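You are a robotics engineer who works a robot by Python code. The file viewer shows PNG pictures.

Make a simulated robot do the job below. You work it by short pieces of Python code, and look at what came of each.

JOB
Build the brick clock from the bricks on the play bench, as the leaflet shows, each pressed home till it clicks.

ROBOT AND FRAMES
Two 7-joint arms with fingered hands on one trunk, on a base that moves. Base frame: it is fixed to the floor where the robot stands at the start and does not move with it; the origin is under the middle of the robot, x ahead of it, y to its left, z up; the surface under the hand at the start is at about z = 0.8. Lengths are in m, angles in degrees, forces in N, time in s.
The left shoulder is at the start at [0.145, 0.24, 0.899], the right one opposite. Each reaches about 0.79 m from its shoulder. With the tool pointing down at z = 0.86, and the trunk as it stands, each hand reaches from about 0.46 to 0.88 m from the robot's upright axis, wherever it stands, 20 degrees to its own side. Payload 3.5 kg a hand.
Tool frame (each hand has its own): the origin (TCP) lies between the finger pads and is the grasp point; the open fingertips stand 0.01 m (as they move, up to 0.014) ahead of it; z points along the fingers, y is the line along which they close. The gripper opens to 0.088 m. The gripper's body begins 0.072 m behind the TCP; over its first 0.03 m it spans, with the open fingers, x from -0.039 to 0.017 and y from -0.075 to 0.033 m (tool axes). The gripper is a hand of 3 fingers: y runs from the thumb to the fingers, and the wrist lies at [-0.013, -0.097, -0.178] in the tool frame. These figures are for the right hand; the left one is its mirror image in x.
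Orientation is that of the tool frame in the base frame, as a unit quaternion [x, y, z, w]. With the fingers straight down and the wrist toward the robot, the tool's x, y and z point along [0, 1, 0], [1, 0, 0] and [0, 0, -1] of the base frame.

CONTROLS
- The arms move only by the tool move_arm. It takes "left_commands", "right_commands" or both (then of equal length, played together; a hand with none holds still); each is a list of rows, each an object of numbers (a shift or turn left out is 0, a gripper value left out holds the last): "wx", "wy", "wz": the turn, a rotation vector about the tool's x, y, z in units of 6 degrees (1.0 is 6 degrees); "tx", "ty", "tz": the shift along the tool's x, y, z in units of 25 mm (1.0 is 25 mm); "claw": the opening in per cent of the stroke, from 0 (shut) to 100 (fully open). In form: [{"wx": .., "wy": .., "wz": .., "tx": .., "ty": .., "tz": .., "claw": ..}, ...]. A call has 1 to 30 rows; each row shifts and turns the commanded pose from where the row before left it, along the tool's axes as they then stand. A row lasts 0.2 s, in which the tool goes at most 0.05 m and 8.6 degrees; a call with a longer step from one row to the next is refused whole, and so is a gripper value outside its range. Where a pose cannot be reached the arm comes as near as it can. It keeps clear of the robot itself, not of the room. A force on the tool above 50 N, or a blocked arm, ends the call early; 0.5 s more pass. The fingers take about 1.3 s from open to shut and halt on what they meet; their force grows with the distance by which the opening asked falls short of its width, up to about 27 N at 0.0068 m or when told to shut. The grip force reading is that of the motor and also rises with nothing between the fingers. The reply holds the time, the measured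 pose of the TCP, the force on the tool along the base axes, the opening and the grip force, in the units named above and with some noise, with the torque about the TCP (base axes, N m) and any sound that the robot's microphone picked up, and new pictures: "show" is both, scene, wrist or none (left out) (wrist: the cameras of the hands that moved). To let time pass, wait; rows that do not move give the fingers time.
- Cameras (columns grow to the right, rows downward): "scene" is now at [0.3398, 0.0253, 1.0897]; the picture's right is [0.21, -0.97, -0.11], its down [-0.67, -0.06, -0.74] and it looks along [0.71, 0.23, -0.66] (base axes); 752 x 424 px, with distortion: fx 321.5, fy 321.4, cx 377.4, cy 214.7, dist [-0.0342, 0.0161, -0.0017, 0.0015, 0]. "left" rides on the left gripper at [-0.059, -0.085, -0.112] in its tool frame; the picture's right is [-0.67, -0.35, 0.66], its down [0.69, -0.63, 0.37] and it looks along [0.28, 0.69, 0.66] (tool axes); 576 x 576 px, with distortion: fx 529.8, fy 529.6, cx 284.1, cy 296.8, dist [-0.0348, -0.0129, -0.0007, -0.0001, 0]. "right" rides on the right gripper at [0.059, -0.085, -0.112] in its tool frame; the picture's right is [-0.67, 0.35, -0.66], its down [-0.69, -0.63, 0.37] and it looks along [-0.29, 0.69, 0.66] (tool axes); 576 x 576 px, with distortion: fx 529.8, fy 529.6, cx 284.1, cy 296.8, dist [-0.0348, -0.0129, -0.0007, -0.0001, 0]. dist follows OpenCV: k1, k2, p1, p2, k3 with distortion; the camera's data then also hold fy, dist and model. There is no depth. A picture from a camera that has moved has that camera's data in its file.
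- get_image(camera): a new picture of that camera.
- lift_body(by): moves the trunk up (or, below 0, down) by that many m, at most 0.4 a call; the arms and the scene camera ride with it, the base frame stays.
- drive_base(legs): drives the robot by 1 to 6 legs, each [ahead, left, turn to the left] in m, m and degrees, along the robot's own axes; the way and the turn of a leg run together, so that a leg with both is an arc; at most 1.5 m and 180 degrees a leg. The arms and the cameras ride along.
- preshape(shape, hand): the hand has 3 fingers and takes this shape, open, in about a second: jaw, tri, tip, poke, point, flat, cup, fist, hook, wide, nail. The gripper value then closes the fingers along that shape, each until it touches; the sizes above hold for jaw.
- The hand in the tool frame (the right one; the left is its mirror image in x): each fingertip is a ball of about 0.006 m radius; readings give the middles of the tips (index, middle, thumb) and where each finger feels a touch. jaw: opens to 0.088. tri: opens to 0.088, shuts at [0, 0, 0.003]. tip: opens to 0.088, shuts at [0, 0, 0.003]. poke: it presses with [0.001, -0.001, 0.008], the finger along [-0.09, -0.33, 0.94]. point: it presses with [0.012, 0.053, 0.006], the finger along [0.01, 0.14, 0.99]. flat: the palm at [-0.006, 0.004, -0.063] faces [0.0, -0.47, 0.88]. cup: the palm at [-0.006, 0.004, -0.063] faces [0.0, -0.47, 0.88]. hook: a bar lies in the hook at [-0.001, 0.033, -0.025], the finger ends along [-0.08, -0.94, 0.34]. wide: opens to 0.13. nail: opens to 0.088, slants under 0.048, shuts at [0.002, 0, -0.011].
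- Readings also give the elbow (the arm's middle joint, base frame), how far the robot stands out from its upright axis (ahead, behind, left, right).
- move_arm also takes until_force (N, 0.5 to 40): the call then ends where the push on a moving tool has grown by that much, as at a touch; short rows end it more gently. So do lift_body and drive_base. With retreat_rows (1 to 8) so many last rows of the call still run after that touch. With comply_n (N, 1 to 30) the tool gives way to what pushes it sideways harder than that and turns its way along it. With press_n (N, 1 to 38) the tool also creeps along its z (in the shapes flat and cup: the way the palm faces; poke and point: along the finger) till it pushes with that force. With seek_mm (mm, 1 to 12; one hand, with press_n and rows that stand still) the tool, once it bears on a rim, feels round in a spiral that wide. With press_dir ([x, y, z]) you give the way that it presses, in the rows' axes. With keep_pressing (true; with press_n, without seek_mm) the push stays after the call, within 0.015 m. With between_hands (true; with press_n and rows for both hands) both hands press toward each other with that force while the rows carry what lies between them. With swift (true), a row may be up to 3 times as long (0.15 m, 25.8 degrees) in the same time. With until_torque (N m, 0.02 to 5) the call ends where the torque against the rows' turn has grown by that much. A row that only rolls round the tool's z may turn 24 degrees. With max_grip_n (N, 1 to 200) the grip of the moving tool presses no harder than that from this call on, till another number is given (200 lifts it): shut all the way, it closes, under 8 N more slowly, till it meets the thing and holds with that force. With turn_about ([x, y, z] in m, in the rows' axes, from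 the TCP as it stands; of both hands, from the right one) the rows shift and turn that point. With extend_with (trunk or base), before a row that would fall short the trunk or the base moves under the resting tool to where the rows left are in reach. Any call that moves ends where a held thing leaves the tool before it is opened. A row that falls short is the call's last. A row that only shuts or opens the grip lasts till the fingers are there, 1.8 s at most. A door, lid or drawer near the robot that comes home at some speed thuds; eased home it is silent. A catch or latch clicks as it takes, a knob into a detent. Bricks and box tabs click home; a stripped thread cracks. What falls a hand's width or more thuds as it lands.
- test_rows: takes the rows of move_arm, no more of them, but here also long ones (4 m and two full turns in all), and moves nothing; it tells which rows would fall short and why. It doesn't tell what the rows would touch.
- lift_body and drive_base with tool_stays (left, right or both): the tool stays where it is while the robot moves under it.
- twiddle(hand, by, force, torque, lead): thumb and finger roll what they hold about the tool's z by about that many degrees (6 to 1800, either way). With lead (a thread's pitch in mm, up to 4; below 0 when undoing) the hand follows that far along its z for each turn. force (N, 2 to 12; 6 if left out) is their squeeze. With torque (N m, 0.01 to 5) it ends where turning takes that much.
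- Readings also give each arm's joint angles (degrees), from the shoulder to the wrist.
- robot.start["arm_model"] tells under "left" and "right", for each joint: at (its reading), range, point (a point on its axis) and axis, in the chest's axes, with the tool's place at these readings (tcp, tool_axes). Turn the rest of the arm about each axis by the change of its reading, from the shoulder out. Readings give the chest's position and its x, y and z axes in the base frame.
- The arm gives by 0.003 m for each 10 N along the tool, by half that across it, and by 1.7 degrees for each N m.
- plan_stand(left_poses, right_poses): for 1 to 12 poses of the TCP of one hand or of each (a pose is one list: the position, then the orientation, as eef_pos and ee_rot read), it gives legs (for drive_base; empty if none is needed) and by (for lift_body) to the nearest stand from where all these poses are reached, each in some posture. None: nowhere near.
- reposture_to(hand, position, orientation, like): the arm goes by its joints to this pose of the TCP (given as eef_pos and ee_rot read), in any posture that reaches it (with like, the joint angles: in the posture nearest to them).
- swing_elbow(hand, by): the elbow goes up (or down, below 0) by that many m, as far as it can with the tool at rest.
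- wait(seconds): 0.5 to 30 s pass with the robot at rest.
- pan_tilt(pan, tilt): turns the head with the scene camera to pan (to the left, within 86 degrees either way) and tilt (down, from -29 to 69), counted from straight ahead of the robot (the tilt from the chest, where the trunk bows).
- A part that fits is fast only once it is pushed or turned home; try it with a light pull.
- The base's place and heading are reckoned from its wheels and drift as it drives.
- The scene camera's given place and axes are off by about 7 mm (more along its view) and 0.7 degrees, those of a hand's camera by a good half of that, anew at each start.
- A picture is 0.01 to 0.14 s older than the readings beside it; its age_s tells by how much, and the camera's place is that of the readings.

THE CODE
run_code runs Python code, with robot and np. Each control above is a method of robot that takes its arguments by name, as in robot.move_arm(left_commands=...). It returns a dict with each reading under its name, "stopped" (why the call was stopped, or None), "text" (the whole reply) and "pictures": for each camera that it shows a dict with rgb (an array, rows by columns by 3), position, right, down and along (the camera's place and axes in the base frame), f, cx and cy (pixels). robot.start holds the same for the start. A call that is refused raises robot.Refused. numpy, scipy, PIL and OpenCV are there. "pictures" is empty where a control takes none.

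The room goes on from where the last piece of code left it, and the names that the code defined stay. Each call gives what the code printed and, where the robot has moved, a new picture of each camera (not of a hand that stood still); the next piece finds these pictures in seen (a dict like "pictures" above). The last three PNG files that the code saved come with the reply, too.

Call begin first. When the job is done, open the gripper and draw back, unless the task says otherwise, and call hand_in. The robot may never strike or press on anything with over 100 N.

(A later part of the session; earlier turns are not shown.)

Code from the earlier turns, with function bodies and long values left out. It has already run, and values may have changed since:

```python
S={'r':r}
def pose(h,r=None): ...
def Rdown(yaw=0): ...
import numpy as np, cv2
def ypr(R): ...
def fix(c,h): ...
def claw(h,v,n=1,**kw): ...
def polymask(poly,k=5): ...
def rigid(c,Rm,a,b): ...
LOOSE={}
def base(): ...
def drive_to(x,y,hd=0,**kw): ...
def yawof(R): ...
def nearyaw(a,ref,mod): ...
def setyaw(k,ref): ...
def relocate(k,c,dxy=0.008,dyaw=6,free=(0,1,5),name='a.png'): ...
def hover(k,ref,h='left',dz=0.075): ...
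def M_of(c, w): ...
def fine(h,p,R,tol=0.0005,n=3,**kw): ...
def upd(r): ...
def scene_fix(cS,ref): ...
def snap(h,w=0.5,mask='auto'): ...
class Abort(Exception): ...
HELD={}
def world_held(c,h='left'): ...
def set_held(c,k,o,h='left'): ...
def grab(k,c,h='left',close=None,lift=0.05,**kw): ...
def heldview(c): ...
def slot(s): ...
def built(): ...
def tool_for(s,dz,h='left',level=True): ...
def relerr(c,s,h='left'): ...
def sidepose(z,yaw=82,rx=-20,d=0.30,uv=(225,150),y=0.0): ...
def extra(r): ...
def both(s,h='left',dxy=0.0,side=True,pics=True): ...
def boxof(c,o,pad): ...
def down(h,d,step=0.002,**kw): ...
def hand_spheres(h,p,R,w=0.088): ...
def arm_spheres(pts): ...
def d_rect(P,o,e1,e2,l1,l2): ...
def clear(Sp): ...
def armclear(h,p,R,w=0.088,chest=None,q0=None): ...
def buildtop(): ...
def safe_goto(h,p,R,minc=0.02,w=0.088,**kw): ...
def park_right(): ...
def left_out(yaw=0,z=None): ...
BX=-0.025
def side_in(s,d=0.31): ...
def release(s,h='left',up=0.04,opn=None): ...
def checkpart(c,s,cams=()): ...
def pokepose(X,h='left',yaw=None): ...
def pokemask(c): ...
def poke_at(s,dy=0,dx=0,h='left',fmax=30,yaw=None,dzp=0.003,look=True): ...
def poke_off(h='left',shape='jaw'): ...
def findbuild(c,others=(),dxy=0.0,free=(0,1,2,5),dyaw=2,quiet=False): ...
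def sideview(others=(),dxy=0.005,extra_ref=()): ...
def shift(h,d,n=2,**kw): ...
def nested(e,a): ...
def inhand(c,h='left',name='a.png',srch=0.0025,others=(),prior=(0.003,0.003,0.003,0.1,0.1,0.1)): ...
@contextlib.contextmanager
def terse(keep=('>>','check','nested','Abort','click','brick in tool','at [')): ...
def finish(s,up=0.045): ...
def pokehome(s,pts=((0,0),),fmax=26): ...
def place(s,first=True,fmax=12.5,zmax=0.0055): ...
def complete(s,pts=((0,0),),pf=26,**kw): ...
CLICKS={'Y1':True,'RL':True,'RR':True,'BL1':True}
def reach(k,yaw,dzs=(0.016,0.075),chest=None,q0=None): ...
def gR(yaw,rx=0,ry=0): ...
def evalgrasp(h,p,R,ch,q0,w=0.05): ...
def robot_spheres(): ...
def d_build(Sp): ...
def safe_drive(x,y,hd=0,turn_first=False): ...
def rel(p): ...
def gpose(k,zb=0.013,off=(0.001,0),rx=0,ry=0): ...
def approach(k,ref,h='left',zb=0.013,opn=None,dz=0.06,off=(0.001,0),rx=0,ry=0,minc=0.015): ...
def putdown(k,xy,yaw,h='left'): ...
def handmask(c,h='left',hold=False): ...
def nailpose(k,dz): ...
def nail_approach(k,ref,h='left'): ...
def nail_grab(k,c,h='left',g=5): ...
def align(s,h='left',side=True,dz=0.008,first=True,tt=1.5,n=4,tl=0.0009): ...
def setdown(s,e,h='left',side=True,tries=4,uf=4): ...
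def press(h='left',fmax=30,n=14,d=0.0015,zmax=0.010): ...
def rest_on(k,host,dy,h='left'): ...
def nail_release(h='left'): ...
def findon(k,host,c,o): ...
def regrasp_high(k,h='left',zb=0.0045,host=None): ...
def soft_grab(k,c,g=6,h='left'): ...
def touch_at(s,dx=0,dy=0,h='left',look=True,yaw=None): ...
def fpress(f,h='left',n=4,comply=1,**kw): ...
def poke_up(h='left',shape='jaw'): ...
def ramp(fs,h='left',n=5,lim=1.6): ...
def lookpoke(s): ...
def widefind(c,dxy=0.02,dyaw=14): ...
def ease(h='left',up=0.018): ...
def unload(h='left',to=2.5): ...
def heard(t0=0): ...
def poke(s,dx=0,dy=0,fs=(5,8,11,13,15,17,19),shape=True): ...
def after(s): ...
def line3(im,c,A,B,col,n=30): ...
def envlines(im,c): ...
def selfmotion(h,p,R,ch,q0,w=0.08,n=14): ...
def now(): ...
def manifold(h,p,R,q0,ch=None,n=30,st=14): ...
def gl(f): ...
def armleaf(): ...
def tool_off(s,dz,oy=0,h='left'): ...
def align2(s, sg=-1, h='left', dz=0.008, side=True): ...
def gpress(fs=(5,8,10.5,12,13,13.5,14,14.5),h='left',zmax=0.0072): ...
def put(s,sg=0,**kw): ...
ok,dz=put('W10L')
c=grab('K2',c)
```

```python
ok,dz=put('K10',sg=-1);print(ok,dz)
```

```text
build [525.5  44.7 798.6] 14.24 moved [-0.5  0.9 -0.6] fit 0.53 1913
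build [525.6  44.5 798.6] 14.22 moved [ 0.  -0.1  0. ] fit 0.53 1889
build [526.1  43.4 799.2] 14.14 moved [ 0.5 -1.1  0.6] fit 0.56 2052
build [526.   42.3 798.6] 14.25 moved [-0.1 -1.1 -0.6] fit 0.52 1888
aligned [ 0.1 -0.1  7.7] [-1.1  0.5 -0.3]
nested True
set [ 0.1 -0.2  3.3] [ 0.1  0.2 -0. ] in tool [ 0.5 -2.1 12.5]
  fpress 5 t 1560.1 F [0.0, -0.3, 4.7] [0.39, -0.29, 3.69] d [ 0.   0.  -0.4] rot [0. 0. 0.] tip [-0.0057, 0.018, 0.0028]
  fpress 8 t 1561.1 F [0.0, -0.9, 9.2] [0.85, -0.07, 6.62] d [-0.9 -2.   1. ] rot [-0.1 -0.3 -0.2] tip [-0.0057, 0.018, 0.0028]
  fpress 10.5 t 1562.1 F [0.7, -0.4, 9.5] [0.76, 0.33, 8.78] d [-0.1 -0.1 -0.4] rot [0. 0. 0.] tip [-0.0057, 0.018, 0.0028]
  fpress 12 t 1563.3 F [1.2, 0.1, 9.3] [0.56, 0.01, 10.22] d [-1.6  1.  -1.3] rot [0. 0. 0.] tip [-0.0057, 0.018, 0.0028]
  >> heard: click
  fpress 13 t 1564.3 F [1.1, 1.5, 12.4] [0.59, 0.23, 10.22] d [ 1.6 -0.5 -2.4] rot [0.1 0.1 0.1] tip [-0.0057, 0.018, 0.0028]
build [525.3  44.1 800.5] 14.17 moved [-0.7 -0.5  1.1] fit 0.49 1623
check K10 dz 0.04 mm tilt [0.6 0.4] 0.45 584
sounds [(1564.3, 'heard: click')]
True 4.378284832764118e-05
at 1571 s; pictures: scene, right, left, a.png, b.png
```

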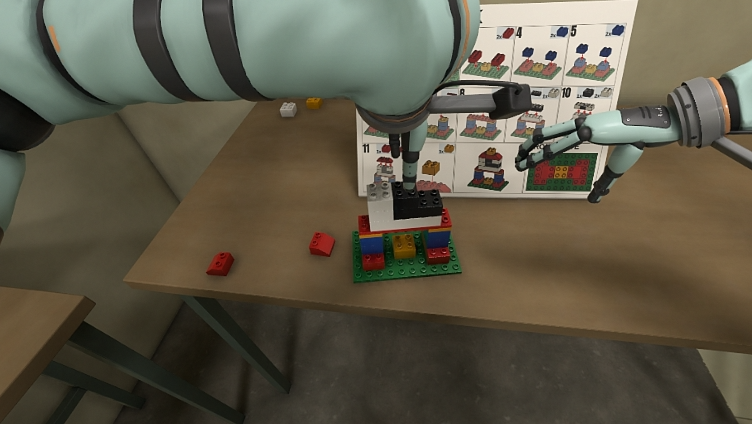

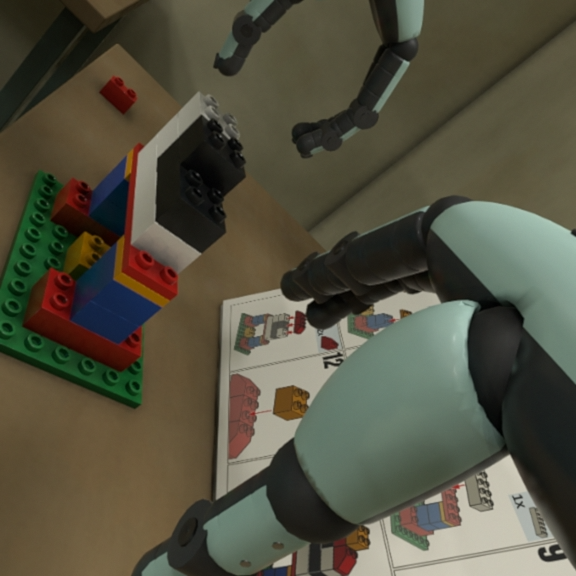

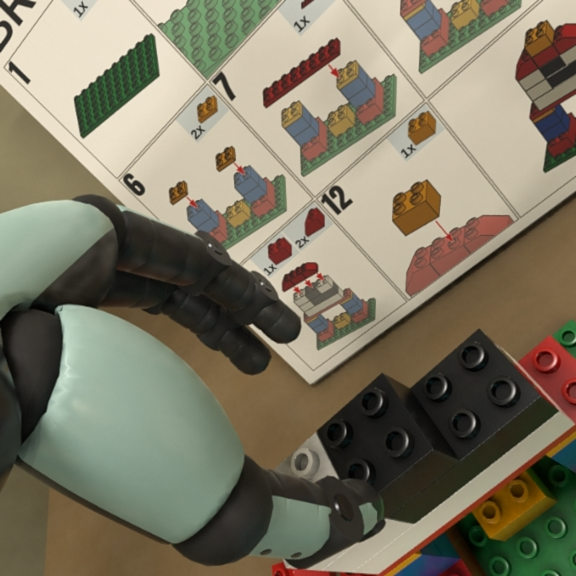

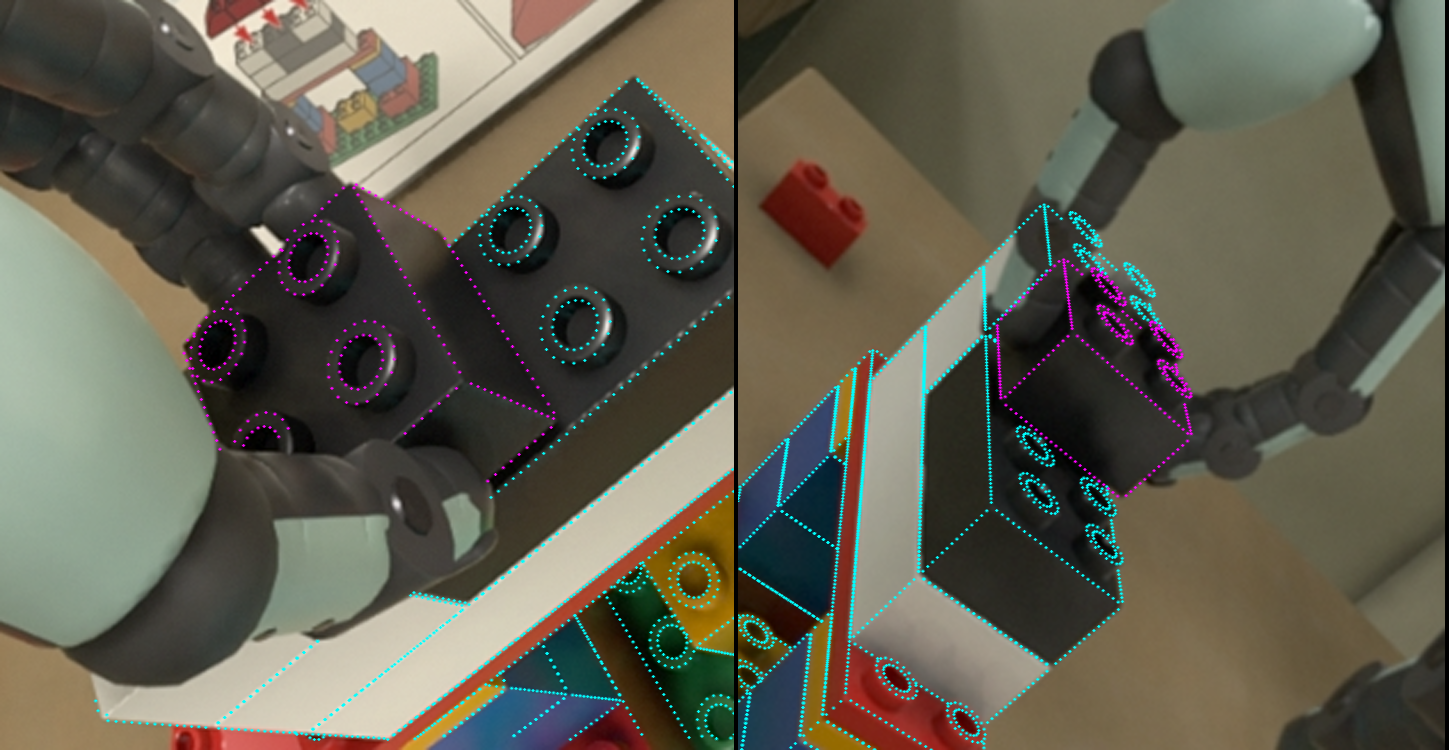

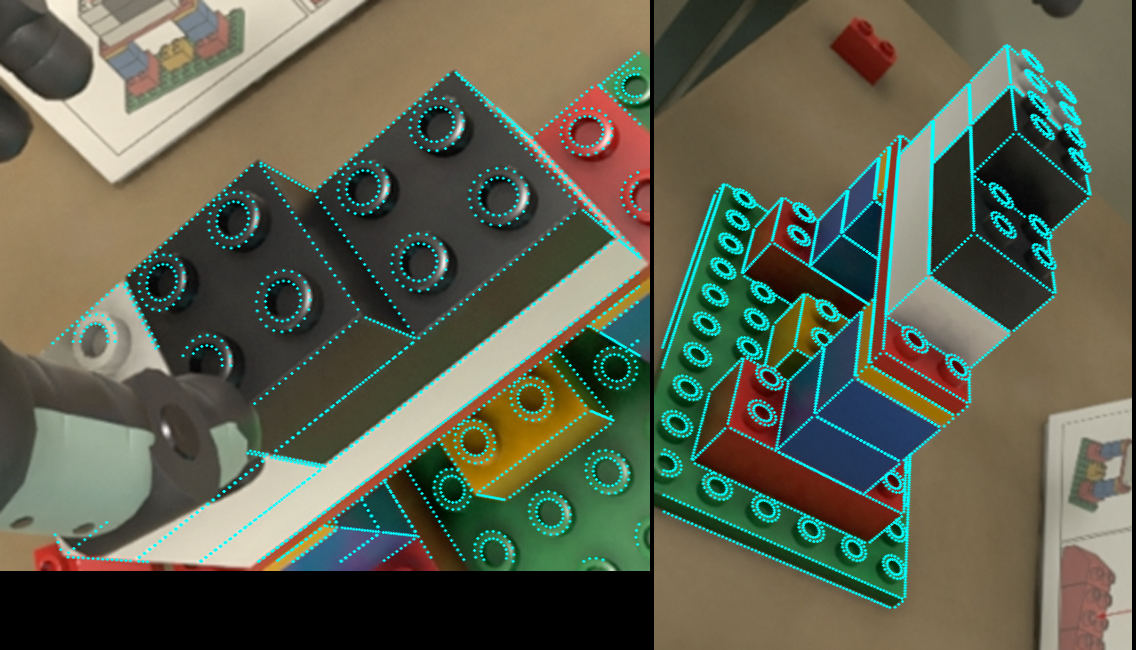

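```python
left_out(0);park_right();safe_drive(0.155,0.03,0)
r=safe_goto('left',[0.86,0.38,0.93],Rdown(3),quiet=True,w=0.05);now()
with terse(): c=approach('Wc',5,zb=0.012,dz=0.055)
now()
c=grab('Wc',c)
r=safe_goto('left',[0.84,0.36,0.93],Rdown(3),quiet=True,w=0.04)
left_out(10);safe_drive(BX,0,0)
```

```text
drive clearance {'leaf': 0.154, 'wall': 0.255, 'prop': 0.219, 'table': 0.189, 'build': 0.179}
base [0.1478, 0.0287, 0.0] None
tcp [0.857 0.379 0.929] q [ 92.  70. -54.  73.  97. -83.  52.] elbow [0.491 0.476 1.046] chest z 1.0201 
  hand {'leaf': 0.122, 'wall': 0.099, 'prop': 0.208, 'table': 0.12} arm {'leaf': 0.181, 'wall': 0.2, 'prop': 0.271, 'table': 0.168} build 0.208
Wc at [0.9142 0.3812 0.7985] yaw 5.5 moved [-3.4  0.2  0. ] sc 0.69 0.65 346
Wc at [0.9148 0.383  0.7985] yaw 5.4 moved [0.6 1.8 0. ] sc 0.71 0.68 294
Wc at [0.9141 0.3831 0.7985] yaw 5.5 moved [-0.7  0.1  0. ] sc 0.69 0.61 285
brick in tool [ 0.6  0.8 14.9] tips [[-0.0052, 0.031, 0.0032], [0.0082, 0.0298, 0.0039], [-0.0004, -0.0307, 0.0031]]
tcp [0.913 0.382 0.813] q [ 87.  56. -57.  52.  86. -66.  41.] elbow [0.528 0.427 0.992] chest z 1.0199 
  hand {'leaf': 0.153, 'wall': 0.043, 'prop': 0.206, 'table': 0.004} arm {'leaf': 0.18, 'wall': 0.144, 'prop': 0.259, 'table': 0.134} build 0.196
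left t 1589.0 p [0.9134 0.3825 0.8134] yaw 5.4 z [ 0.001 -0.001 -1.   ] F [0.1, -0.8, -0.1] open 0.0236 gf 26.4 stop None
[[-0.0031, 0.0192, 0.0023], [0.0091, 0.0195, 0.0033], [-0.0011, -0.0191, 0.0023]]
left t 1590.3 p [0.9141 0.382  0.8627] yaw 5.4 z [ 0.    -0.003 -1.   ] F [0.4, -0.5, -0.4] open 0.0232 gf 20.2 stop None
in hand Wc [ 0.2 -1.8 12.9] ypr [ 0.8  0.5 -0.2] fit 0.68 260
[[-0.0049, 0.0186, 0.0033], [0.0094, 0.0193, 0.0034], [0.0005, -0.0201, 0.0018]]
drive clearance {'leaf': 0.162, 'wall': 0.263, 'prop': 0.221, 'table': 0.19, 'build': 0.187}
base [-0.0198, -0.0024, 0.4] None
at 1596 s; pictures: scene, right, left, a.png
```

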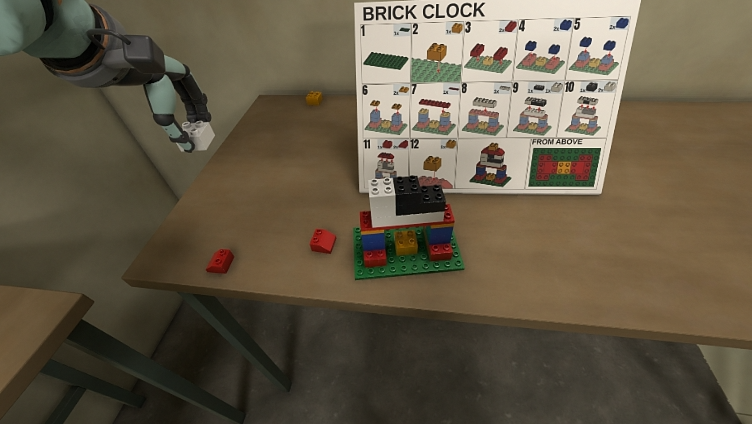

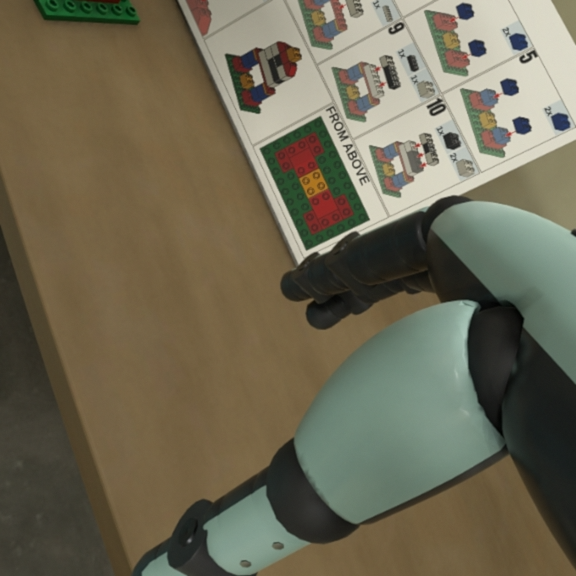

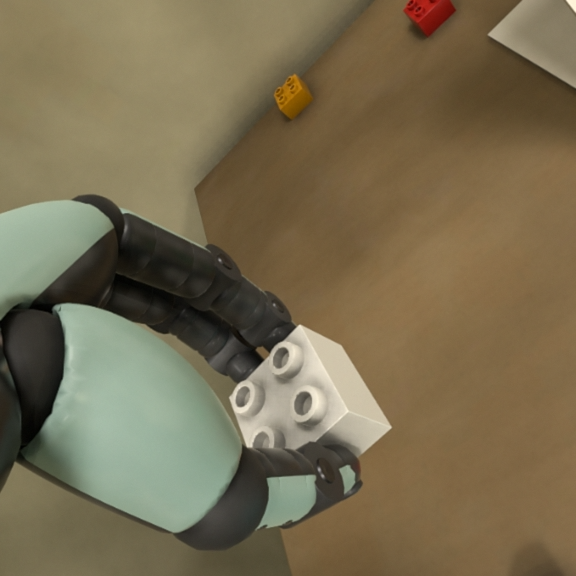

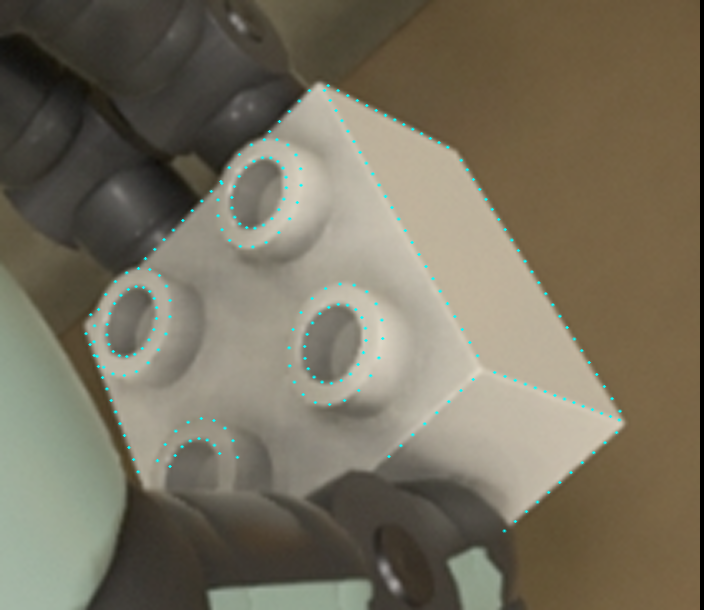

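```python
ok,dz=put('W10R',sg=-1);print(ok,dz)
```

```text
build [526.9  43.  799.2] 14.07 moved [ 1.6 -1.1 -1.3] fit 0.54 1885
build [526.7  42.8 799.4] 14.12 moved [-0.2 -0.1  0.2] fit 0.55 1875
build [524.9  42.7 799. ] 14.06 moved [-1.9 -0.2 -0.4] fit 0.52 1951
build [525.3  42.9 797.6] 14.07 moved [ 0.4  0.2 -1.4] fit 0.54 2101
build [525.3  43.1 797.9] 14.09 moved [-0.   0.3  0.3] fit 0.52 2092
aligned [ 0.  -0.8  7.7] [ 1.1 -0.  -0.3]
nested True
set [ 0.3 -0.1  3.5] [ 0.1 -0.1 -0.3] in tool [-0.9 -1.8 13.4]
  fpress 5 t 1619.7 F [1.4, -0.6, 3.8] [0.2, -0.13, 3.83] d [-0.3 -1.  -0.3] rot [0. 0. 0.] tip [-0.0063, 0.0179, 0.0029]
  fpress 8 t 1620.7 F [0.2, 0.2, 8.9] [0.45, 0.03, 6.61] d [ 0.   0.  -0.5] rot [ 0.  -0.2  0.1] tip [-0.0063, 0.0179, 0.0029]
  fpress 10.5 t 1621.7 F [1.2, -0.9, 10.1] [0.84, -0.73, 9.49] d [ 0.5  0.3 -0.2] rot [-0.  -0.  -0.1] tip [-0.0063, 0.0179, 0.0029]
  fpress 12 t 1622.9 F [0.0, 0.7, 9.4] [0.72, -0.22, 10.31] d [-1.2 -1.1 -1.8] rot [0.  0.  0.1] tip [-0.0063, 0.0179, 0.0029]
  >> heard: click
  fpress 13 t 1624.2 F [2.0, -0.4, 13.1] [0.74, 0.42, 10.45] d [-0.4  2.1 -1. ] rot [ 0.1 -0.1  0. ] tip [-0.0063, 0.0179, 0.0029]
build [525.6  43.1 799.2] 14.4 moved [0.3 0.8 0.5] fit 0.52 1874
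check W10R dz 0.17 mm tilt [1.  0.1] 0.63 649
sounds [(1624.2, 'heard: click')]
True 0.00016866018827650398
at 1631 s; pictures: scene, right, left, a.png, b.png
```

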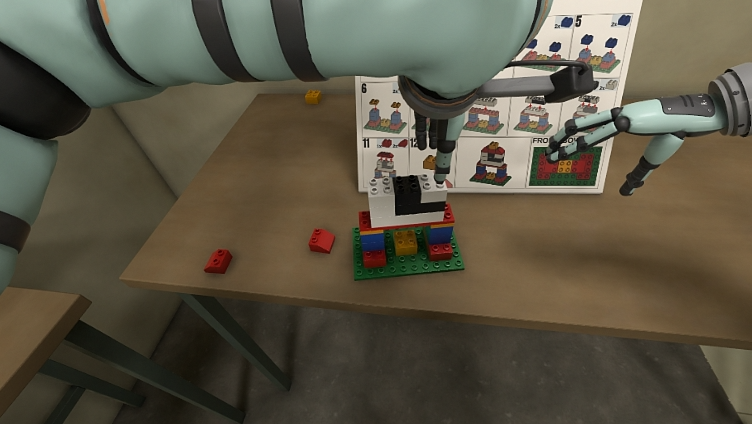

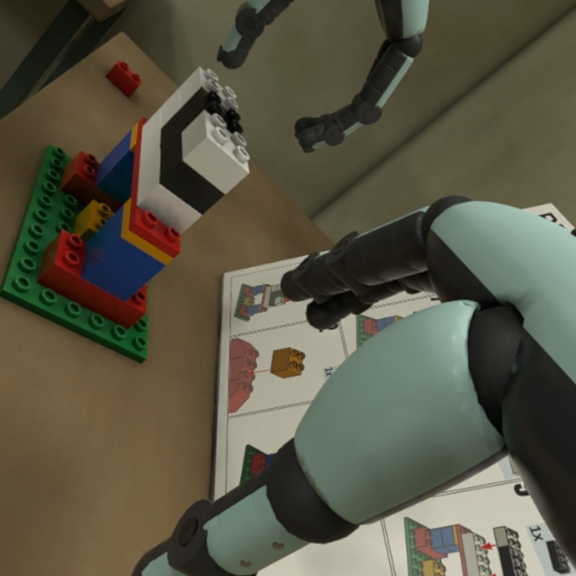

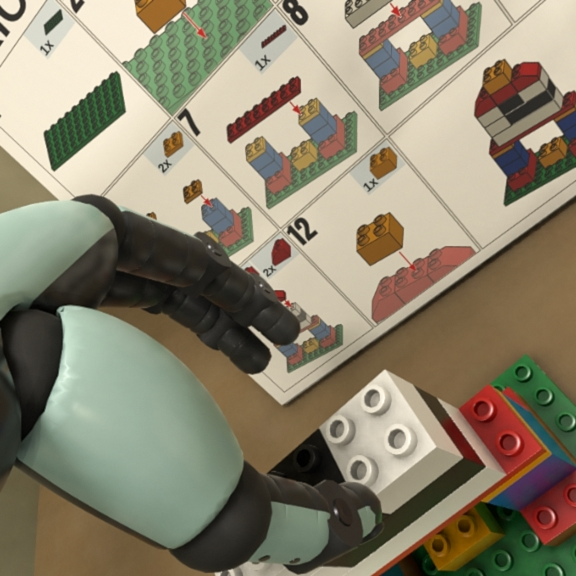

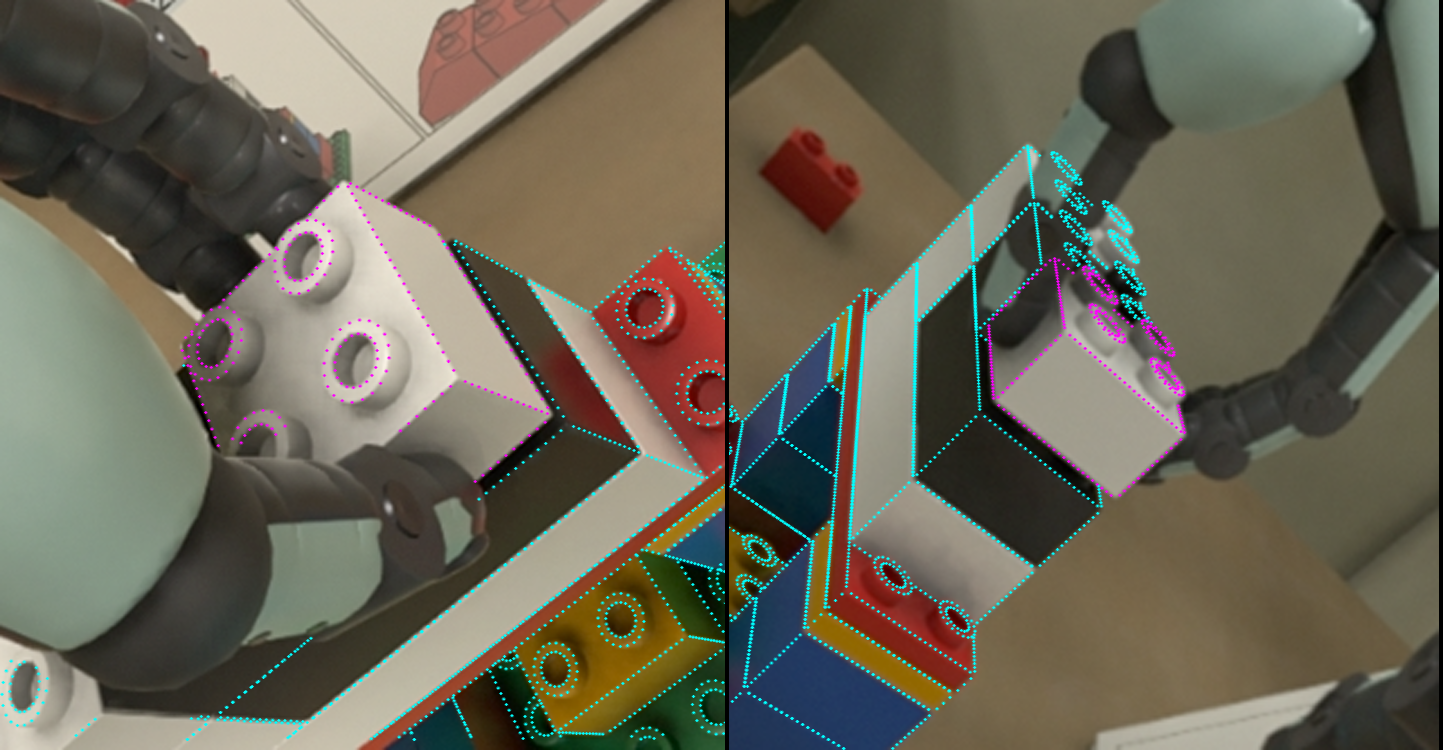

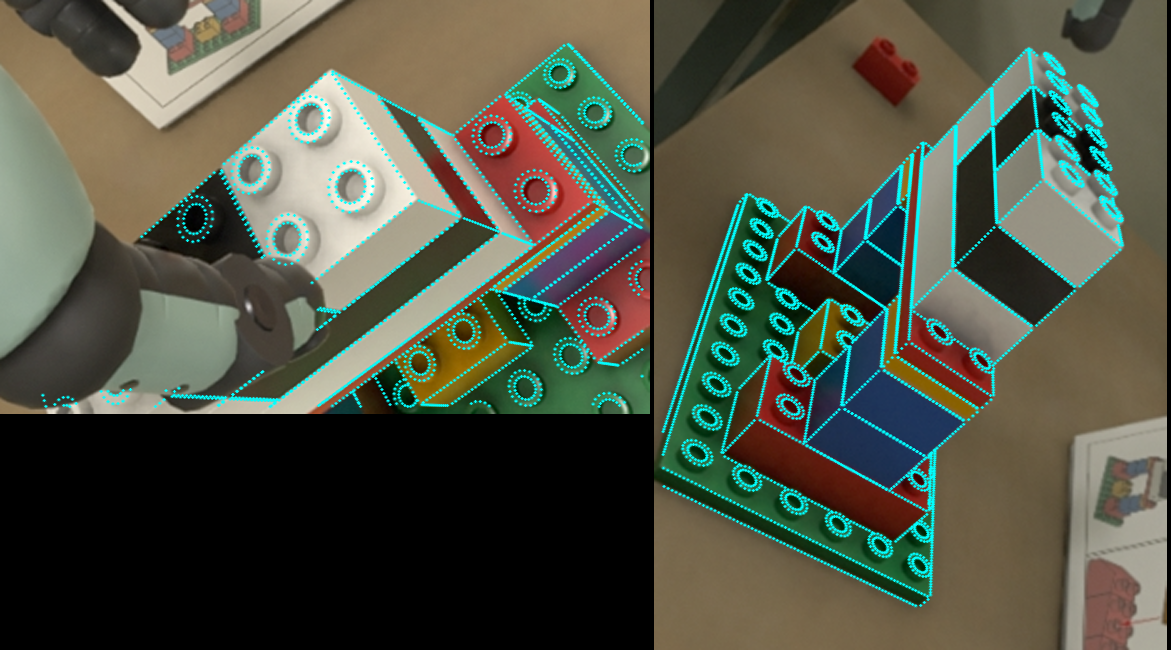

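```python
left_out(2)
print(LOOSE['Sb'][0],LOOSE['Sa'][0])
with terse(): c=approach('Sb',2,zb=0.009,off=(0.003,0))
now()
```

```text
{'nx': 2, 'ny': 2, 'h': 0.0192, 'slope': 1} {'nx': 2, 'ny': 2, 'h': 0.0192, 'slope': -1}
Sb at [0.4567 0.3224 0.7985] yaw 3.5 moved [-1.8 -1.5  0. ] sc 0.57 0.55 283
Sb at [0.4575 0.3231 0.7985] yaw 3.4 moved [0.8 0.6 0. ] sc 0.58 0.48 251
Sb at [0.4582 0.3227 0.7985] yaw 3.5 moved [ 0.6 -0.3  0. ] sc 0.59 0.53 211
brick in tool [ 2.7  1.4 12.2] tips [[-0.005, 0.0306, 0.0032], [0.0097, 0.0303, 0.0032], [0.0003, -0.0313, 0.0023]]
tcp [0.457 0.32  0.811] q [ 70. 103. -64. 136.  69. -64.  92.] elbow [0.17  0.523 1.086] chest z 1.0258 
  hand {'leaf': 0.212, 'wall': 0.501, 'prop': 0.377, 'table': 0.001} arm {'leaf': 0.329, 'wall': 0.603, 'prop': 0.434, 'table': 0.143} build 0.107
at 1643 s; pictures: scene, left, a.png
```

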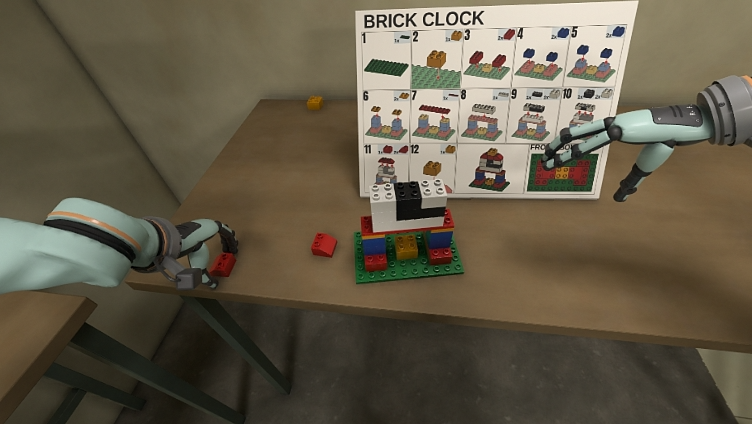

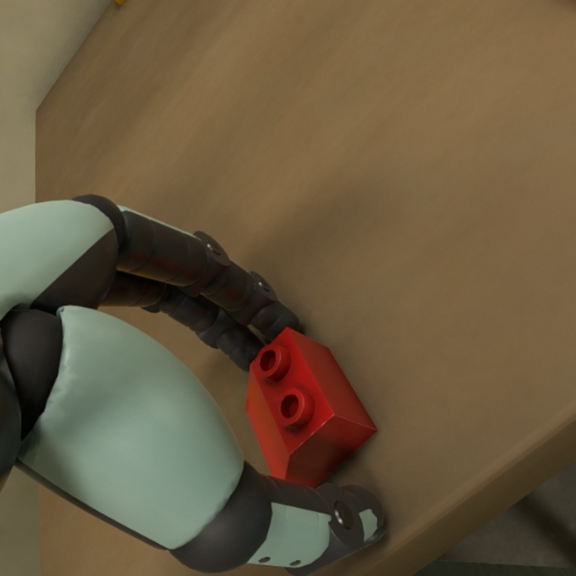

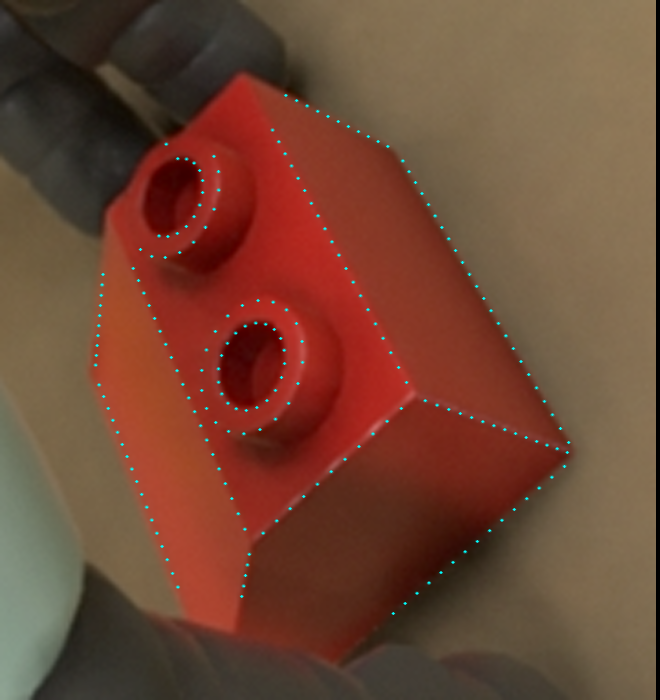

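```python
c=grab('Sb',c);print(S['r'].get('left_touch'))
```

```text
left t 1644.3 p [0.4568 0.3199 0.8104] yaw 3.1 z [ 0.004  0.002 -1.   ] F [0.4, 0.3, 0.1] open 0.0237 gf 26.0 stop None
[[-0.0049, 0.0194, 0.0031], [0.01, 0.0201, 0.0029], [0.0, -0.0192, 0.0021]]
left t 1645.7 p [0.458  0.3199 0.8605] yaw 3.1 z [ 0.004  0.002 -1.   ] F [-0.3, -0.1, 0.2] open 0.0235 gf 22.3 stop None
in hand Sb [ 2.5  1.1 11.6] ypr [-1.1 -0.3  0.7] fit 0.62 221
[[-0.0051, 0.0193, 0.0033], [0.0094, 0.0191, 0.003], [0.0, -0.0192, 0.0021]]
[[-0.0059, 0.0159, 0.0034], [0.0085, 0.0162, 0.003], [0.0004, -0.0162, 0.0025]]
at 1646 s; pictures: scene, left, a.png
```

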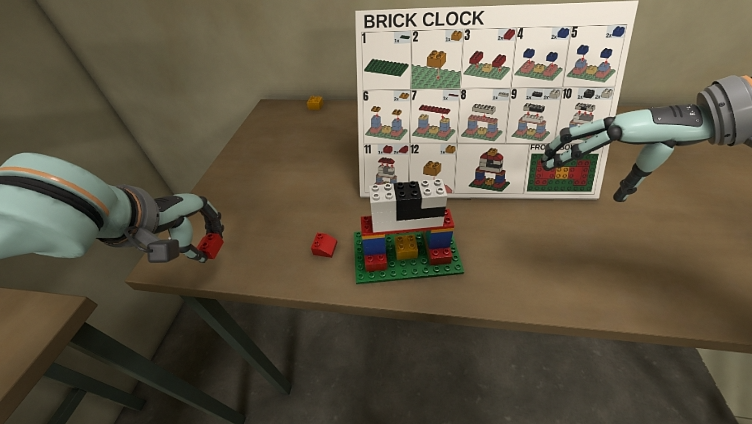

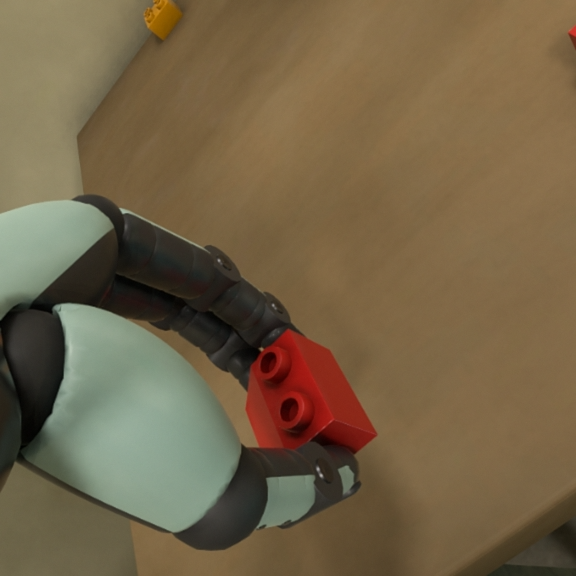

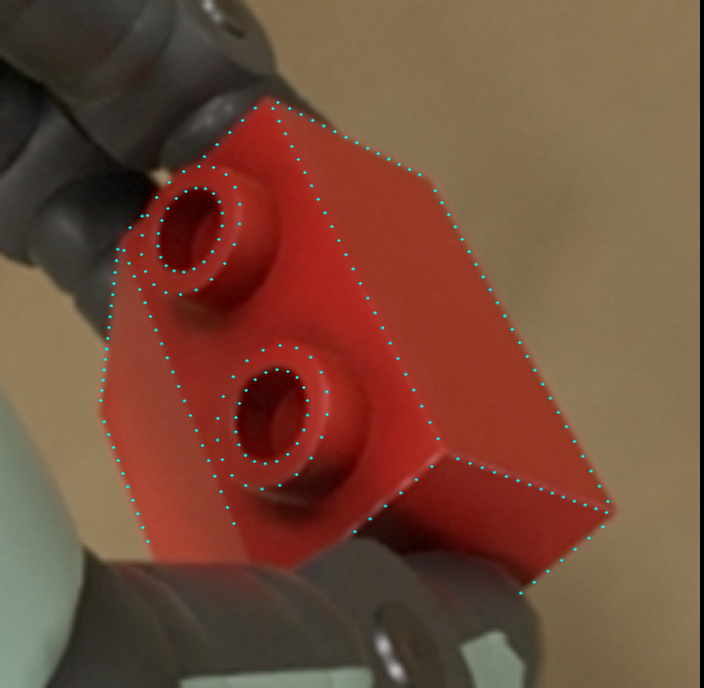

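```python
left_out(12)
ok,dz=put('SL');print(ok,dz)
```

```text
build [526.3  41.7 799.1] 14.37 moved [ 0.7 -1.4 -0.1] fit 0.51 1824
build [525.8  41.9 799.1] 14.23 moved [-0.5  0.1 -0. ] fit 0.5 1886
build [525.2  41.6 799.8] 14.09 moved [-0.6 -0.3  0.7] fit 0.49 1832
aligned [-0.4 -0.6  7.8] [0.7 0.3 0.5]
nested True
set [-0.1  0.   3.4] [-0.3  0.1  1.3] in tool [ 2.9  0.1 11.9]
  fpress 5 t 1661.3 F [0.2, -0.6, 5.4] [-0.16, 0.7, 3.34] d [-0.1 -0.2 -0.5] rot [-0.1 -0.1 -0. ] tip [-0.0056, 0.0184, 0.003]
  fpress 8 t 1662.3 F [0.3, -0.4, 8.3] [0.33, 0.04, 6.48] d [-0.7 -0.4 -0.8] rot [-0.   0.   0.2] tip [-0.0056, 0.0184, 0.003]
  fpress 10.5 t 1663.3 F [1.3, 0.1, 10.4] [0.38, -0.4, 9.41] d [-0.1  0.  -0.5] rot [0. 0. 0.] tip [-0.0056, 0.0184, 0.003]
  fpress 12 t 1664.4 F [-0.2, -1.2, 9.0] [0.68, -0.32, 10.42] d [-0.3 -0.3 -0.7] rot [-0.3 -0.2 -0. ] tip [-0.0039, 0.0174, 0.0032]
  >> heard: click
  fpress 13 t 1665.4 F [0.3, -0.3, 12.7] [0.36, -0.04, 10.18] d [ 1.3  0.9 -2.1] rot [-0.1 -0.1  0. ] tip [-0.0048, 0.0188, 0.0025]
build [524.3  41.7 799.2] 14.48 moved [-1.7 -0.5  1.4] fit 0.5 1599
check SL dz -0.15 mm tilt [ 1.  -0.2] 0.57 461
sounds [(1665.4, 'heard: click')]
True -0.00015327275872153003
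at 1672 s; pictures: scene, right, left, a.png, b.png
```

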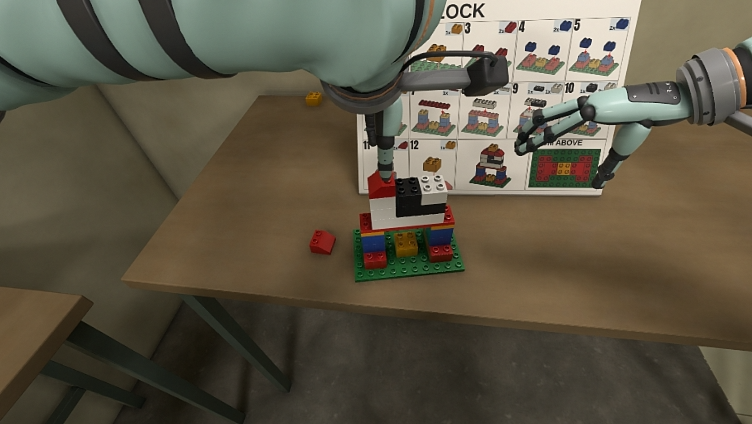

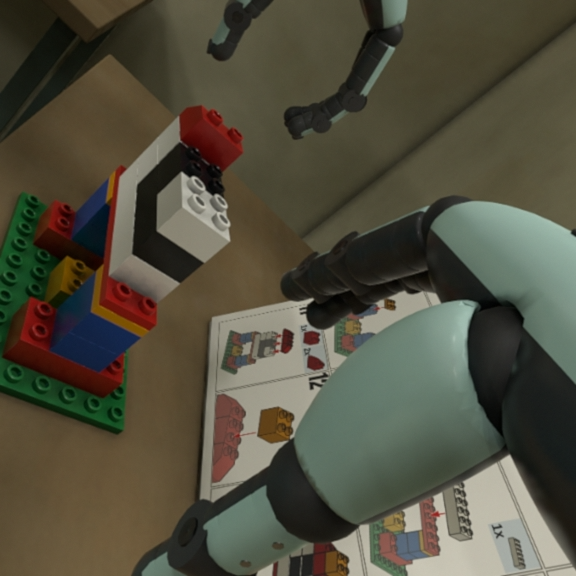

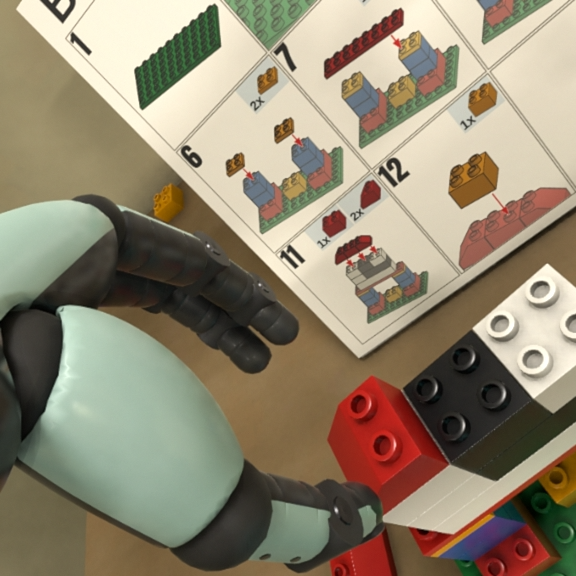

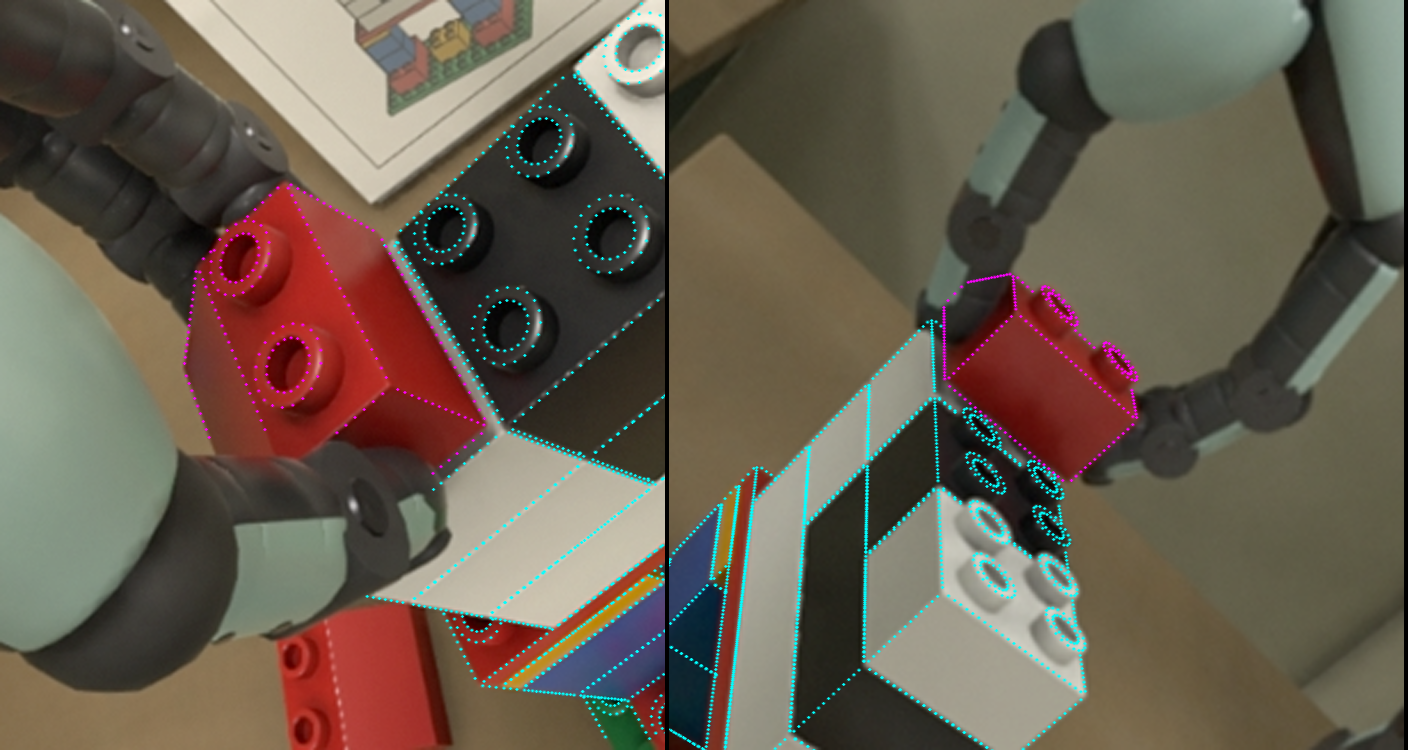

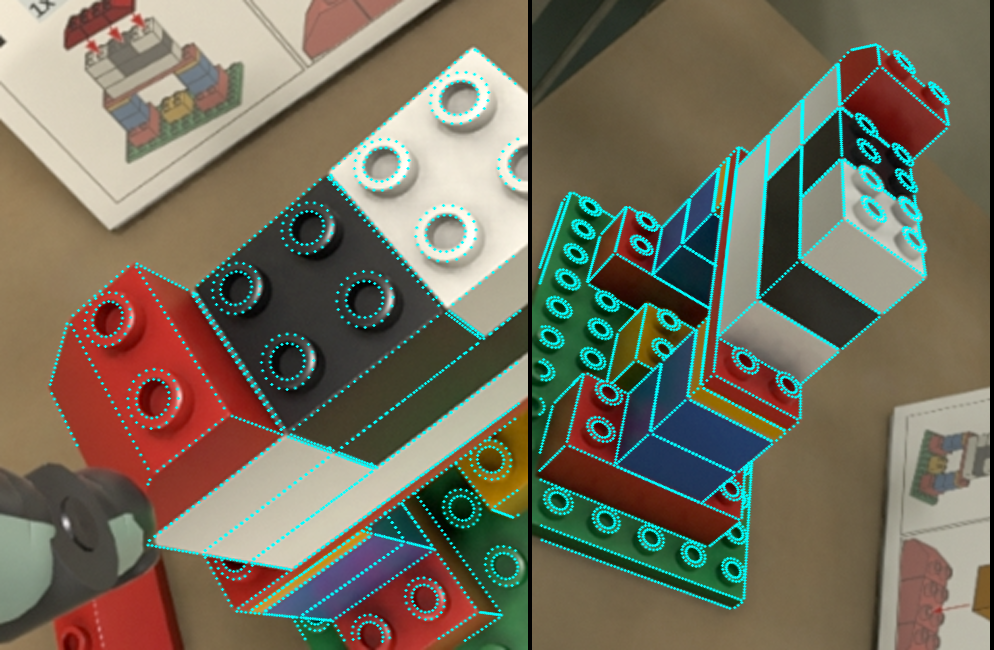

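```python
left_out(0);park_right()
safe_goto('left',rel([0.46,0.40,0.99]),Rdown(-25),quiet=True)
safe_drive(0.16,0.09,-22);now()
r=safe_goto('left',[0.86,0.25,0.91],Rdown(-70),quiet=True,w=0.05);now()
with terse(): c=approach('R2',-88,zb=0.012,dz=0.055)
now()
```

```text
drive clearance {'leaf': 0.078, 'wall': 0.223, 'prop': 0.163, 'table': 0.154, 'build': 0.147}
base [0.1573, 0.0924, -22.5] None
tcp [0.734 0.287 0.992] q [ 84. 125. -56. 115. 141. -66.   8.] elbow [0.436 0.527 1.142] chest z 1.019 
  hand {'leaf': 0.082, 'wall': 0.231, 'prop': 0.166, 'table': 0.182} arm {'leaf': 0.207, 'wall': 0.284, 'prop': 0.285, 'table': 0.155} build 0.145
tcp [0.859 0.252 0.912] q [ 82.  93. -58.  80. 146. -77. -22.] elbow [0.575 0.469 1.069] chest z 1.0191 
  hand {'leaf': 0.1, 'wall': 0.111, 'prop': 0.14, 'table': 0.102} arm {'leaf': 0.141, 'wall': 0.124, 'prop': 0.233, 'table': 0.154} build 0.145
R2 at [0.8985 0.18   0.7985] yaw -87.5 moved [-4.4  1.8  0. ] sc 0.65 0.69 346
R2 at [0.8991 0.179  0.7985] yaw -87.5 moved [ 0.5 -1.   0. ] sc 0.66 0.65 296
R2 at [0.9    0.1778 0.7985] yaw -87.4 moved [ 0.9 -1.2  0. ] sc 0.67 0.58 253
brick in tool [ 1.6  3.2 14.2] tips [[-0.0053, 0.0312, 0.0035], [0.0094, 0.0312, 0.0032], [0.0002, -0.0318, 0.0014]]
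tcp [0.898 0.181 0.813] q [ 81.  70. -58.  58. 145. -84. -41.] elbow [0.636 0.387 1.003] chest z 1.0193 
  hand {'leaf': 0.122, 'wall': 0.047, 'prop': 0.083, 'table': 0.003} arm {'leaf': 0.109, 'wall': 0.057, 'prop': 0.179, 'table': 0.145} build 0.141
at 1692 s; pictures: scene, right, left, a.png
```

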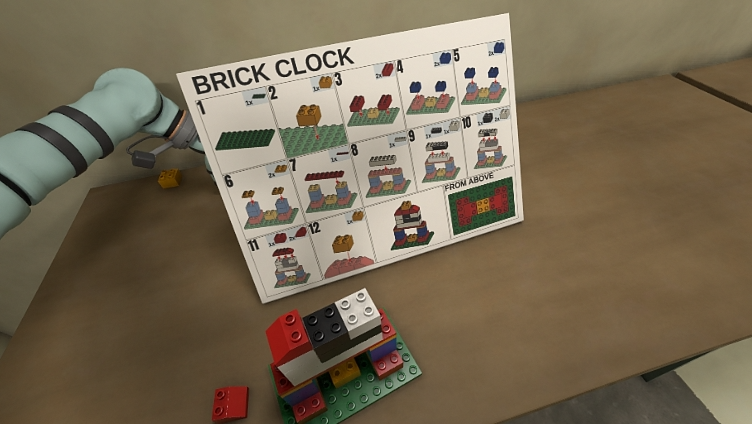

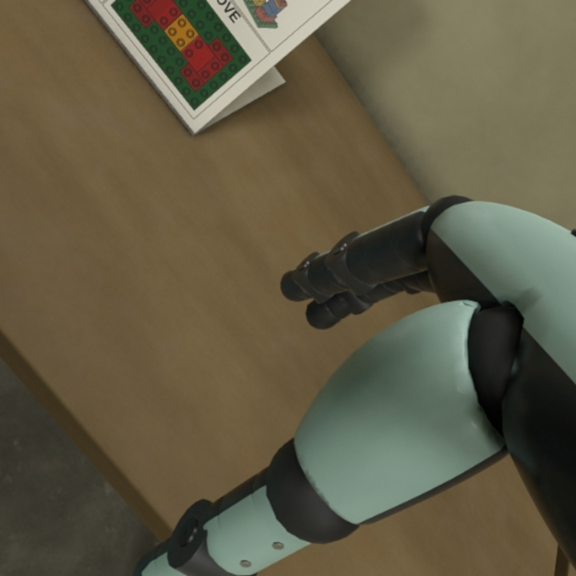

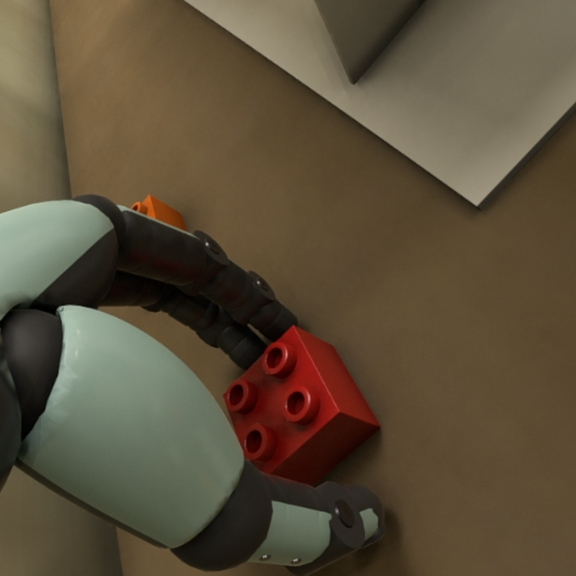

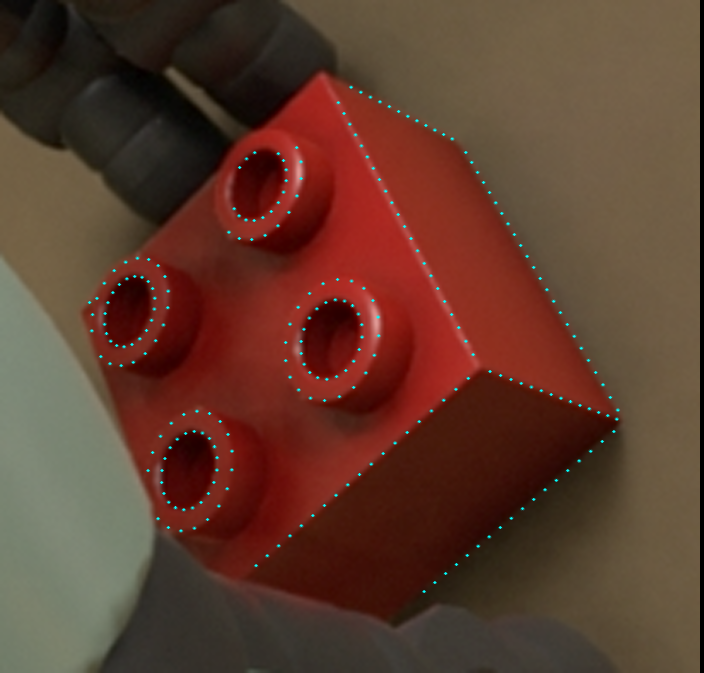

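```python
c=grab('R2',c)
r=safe_goto('left',[0.86,0.26,0.92],Rdown(-68),quiet=True,w=0.04)
r=safe_goto('left',[0.78,0.31,0.98],Rdown(-45),quiet=True,w=0.04);now()
safe_drive(BX,0,0,turn_first=True);left_out(10);now()
```

```text
left t 1693.1 p [0.8983 0.1809 0.8126] yaw -87.4 z [ 0.  0. -1.] F [0.3, 0.1, 0.5] open 0.0241 gf 26.6 stop None
[[-0.0065, 0.0194, 0.0033], [0.0089, 0.0193, 0.003], [-0.0001, -0.019, 0.0018]]
left t 1694.6 p [0.8989 0.1797 0.8632] yaw -87.7 z [-0.006  0.004 -1.   ] F [-0.2, -1.2, -0.3] open 0.0237 gf 22.7 stop None
in hand R2 [ 1.2 -0.1 16.3] ypr [-1.1 -0.  -0.7] fit 0.63 242
[[-0.0062, 0.0194, 0.0027], [0.0082, 0.0196, 0.0034], [0.0001, -0.0186, 0.0023]]
tcp [0.781 0.312 0.979] q [ 80. 119. -56. 104. 141. -67.   3.] elbow [0.464 0.522 1.135] chest z 1.02 
  hand {'leaf': 0.111, 'wall': 0.182, 'prop': 0.194, 'table': 0.17} arm {'leaf': 0.205, 'wall': 0.238, 'prop': 0.291, 'table': 0.154} build 0.146
drive clearance {'leaf': 0.11, 'wall': 0.177, 'prop': 0.183, 'table': 0.154, 'build': 0.146}
base [-0.0221, -0.0007, 0.4] None
tcp [0.518 0.303 1.018] q [  95.   90.  -45.  114.  115. -109.   93.] elbow [0.235 0.495 1.098] chest z 1.0211 
  hand {'leaf': 0.229, 'wall': 0.44, 'prop': 0.3, 'table': 0.209} arm {'leaf': 0.36, 'wall': 0.542, 'prop': 0.397, 'table': 0.315} build 0.192
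at 1704 s; pictures: scene, right, left, a.png
```

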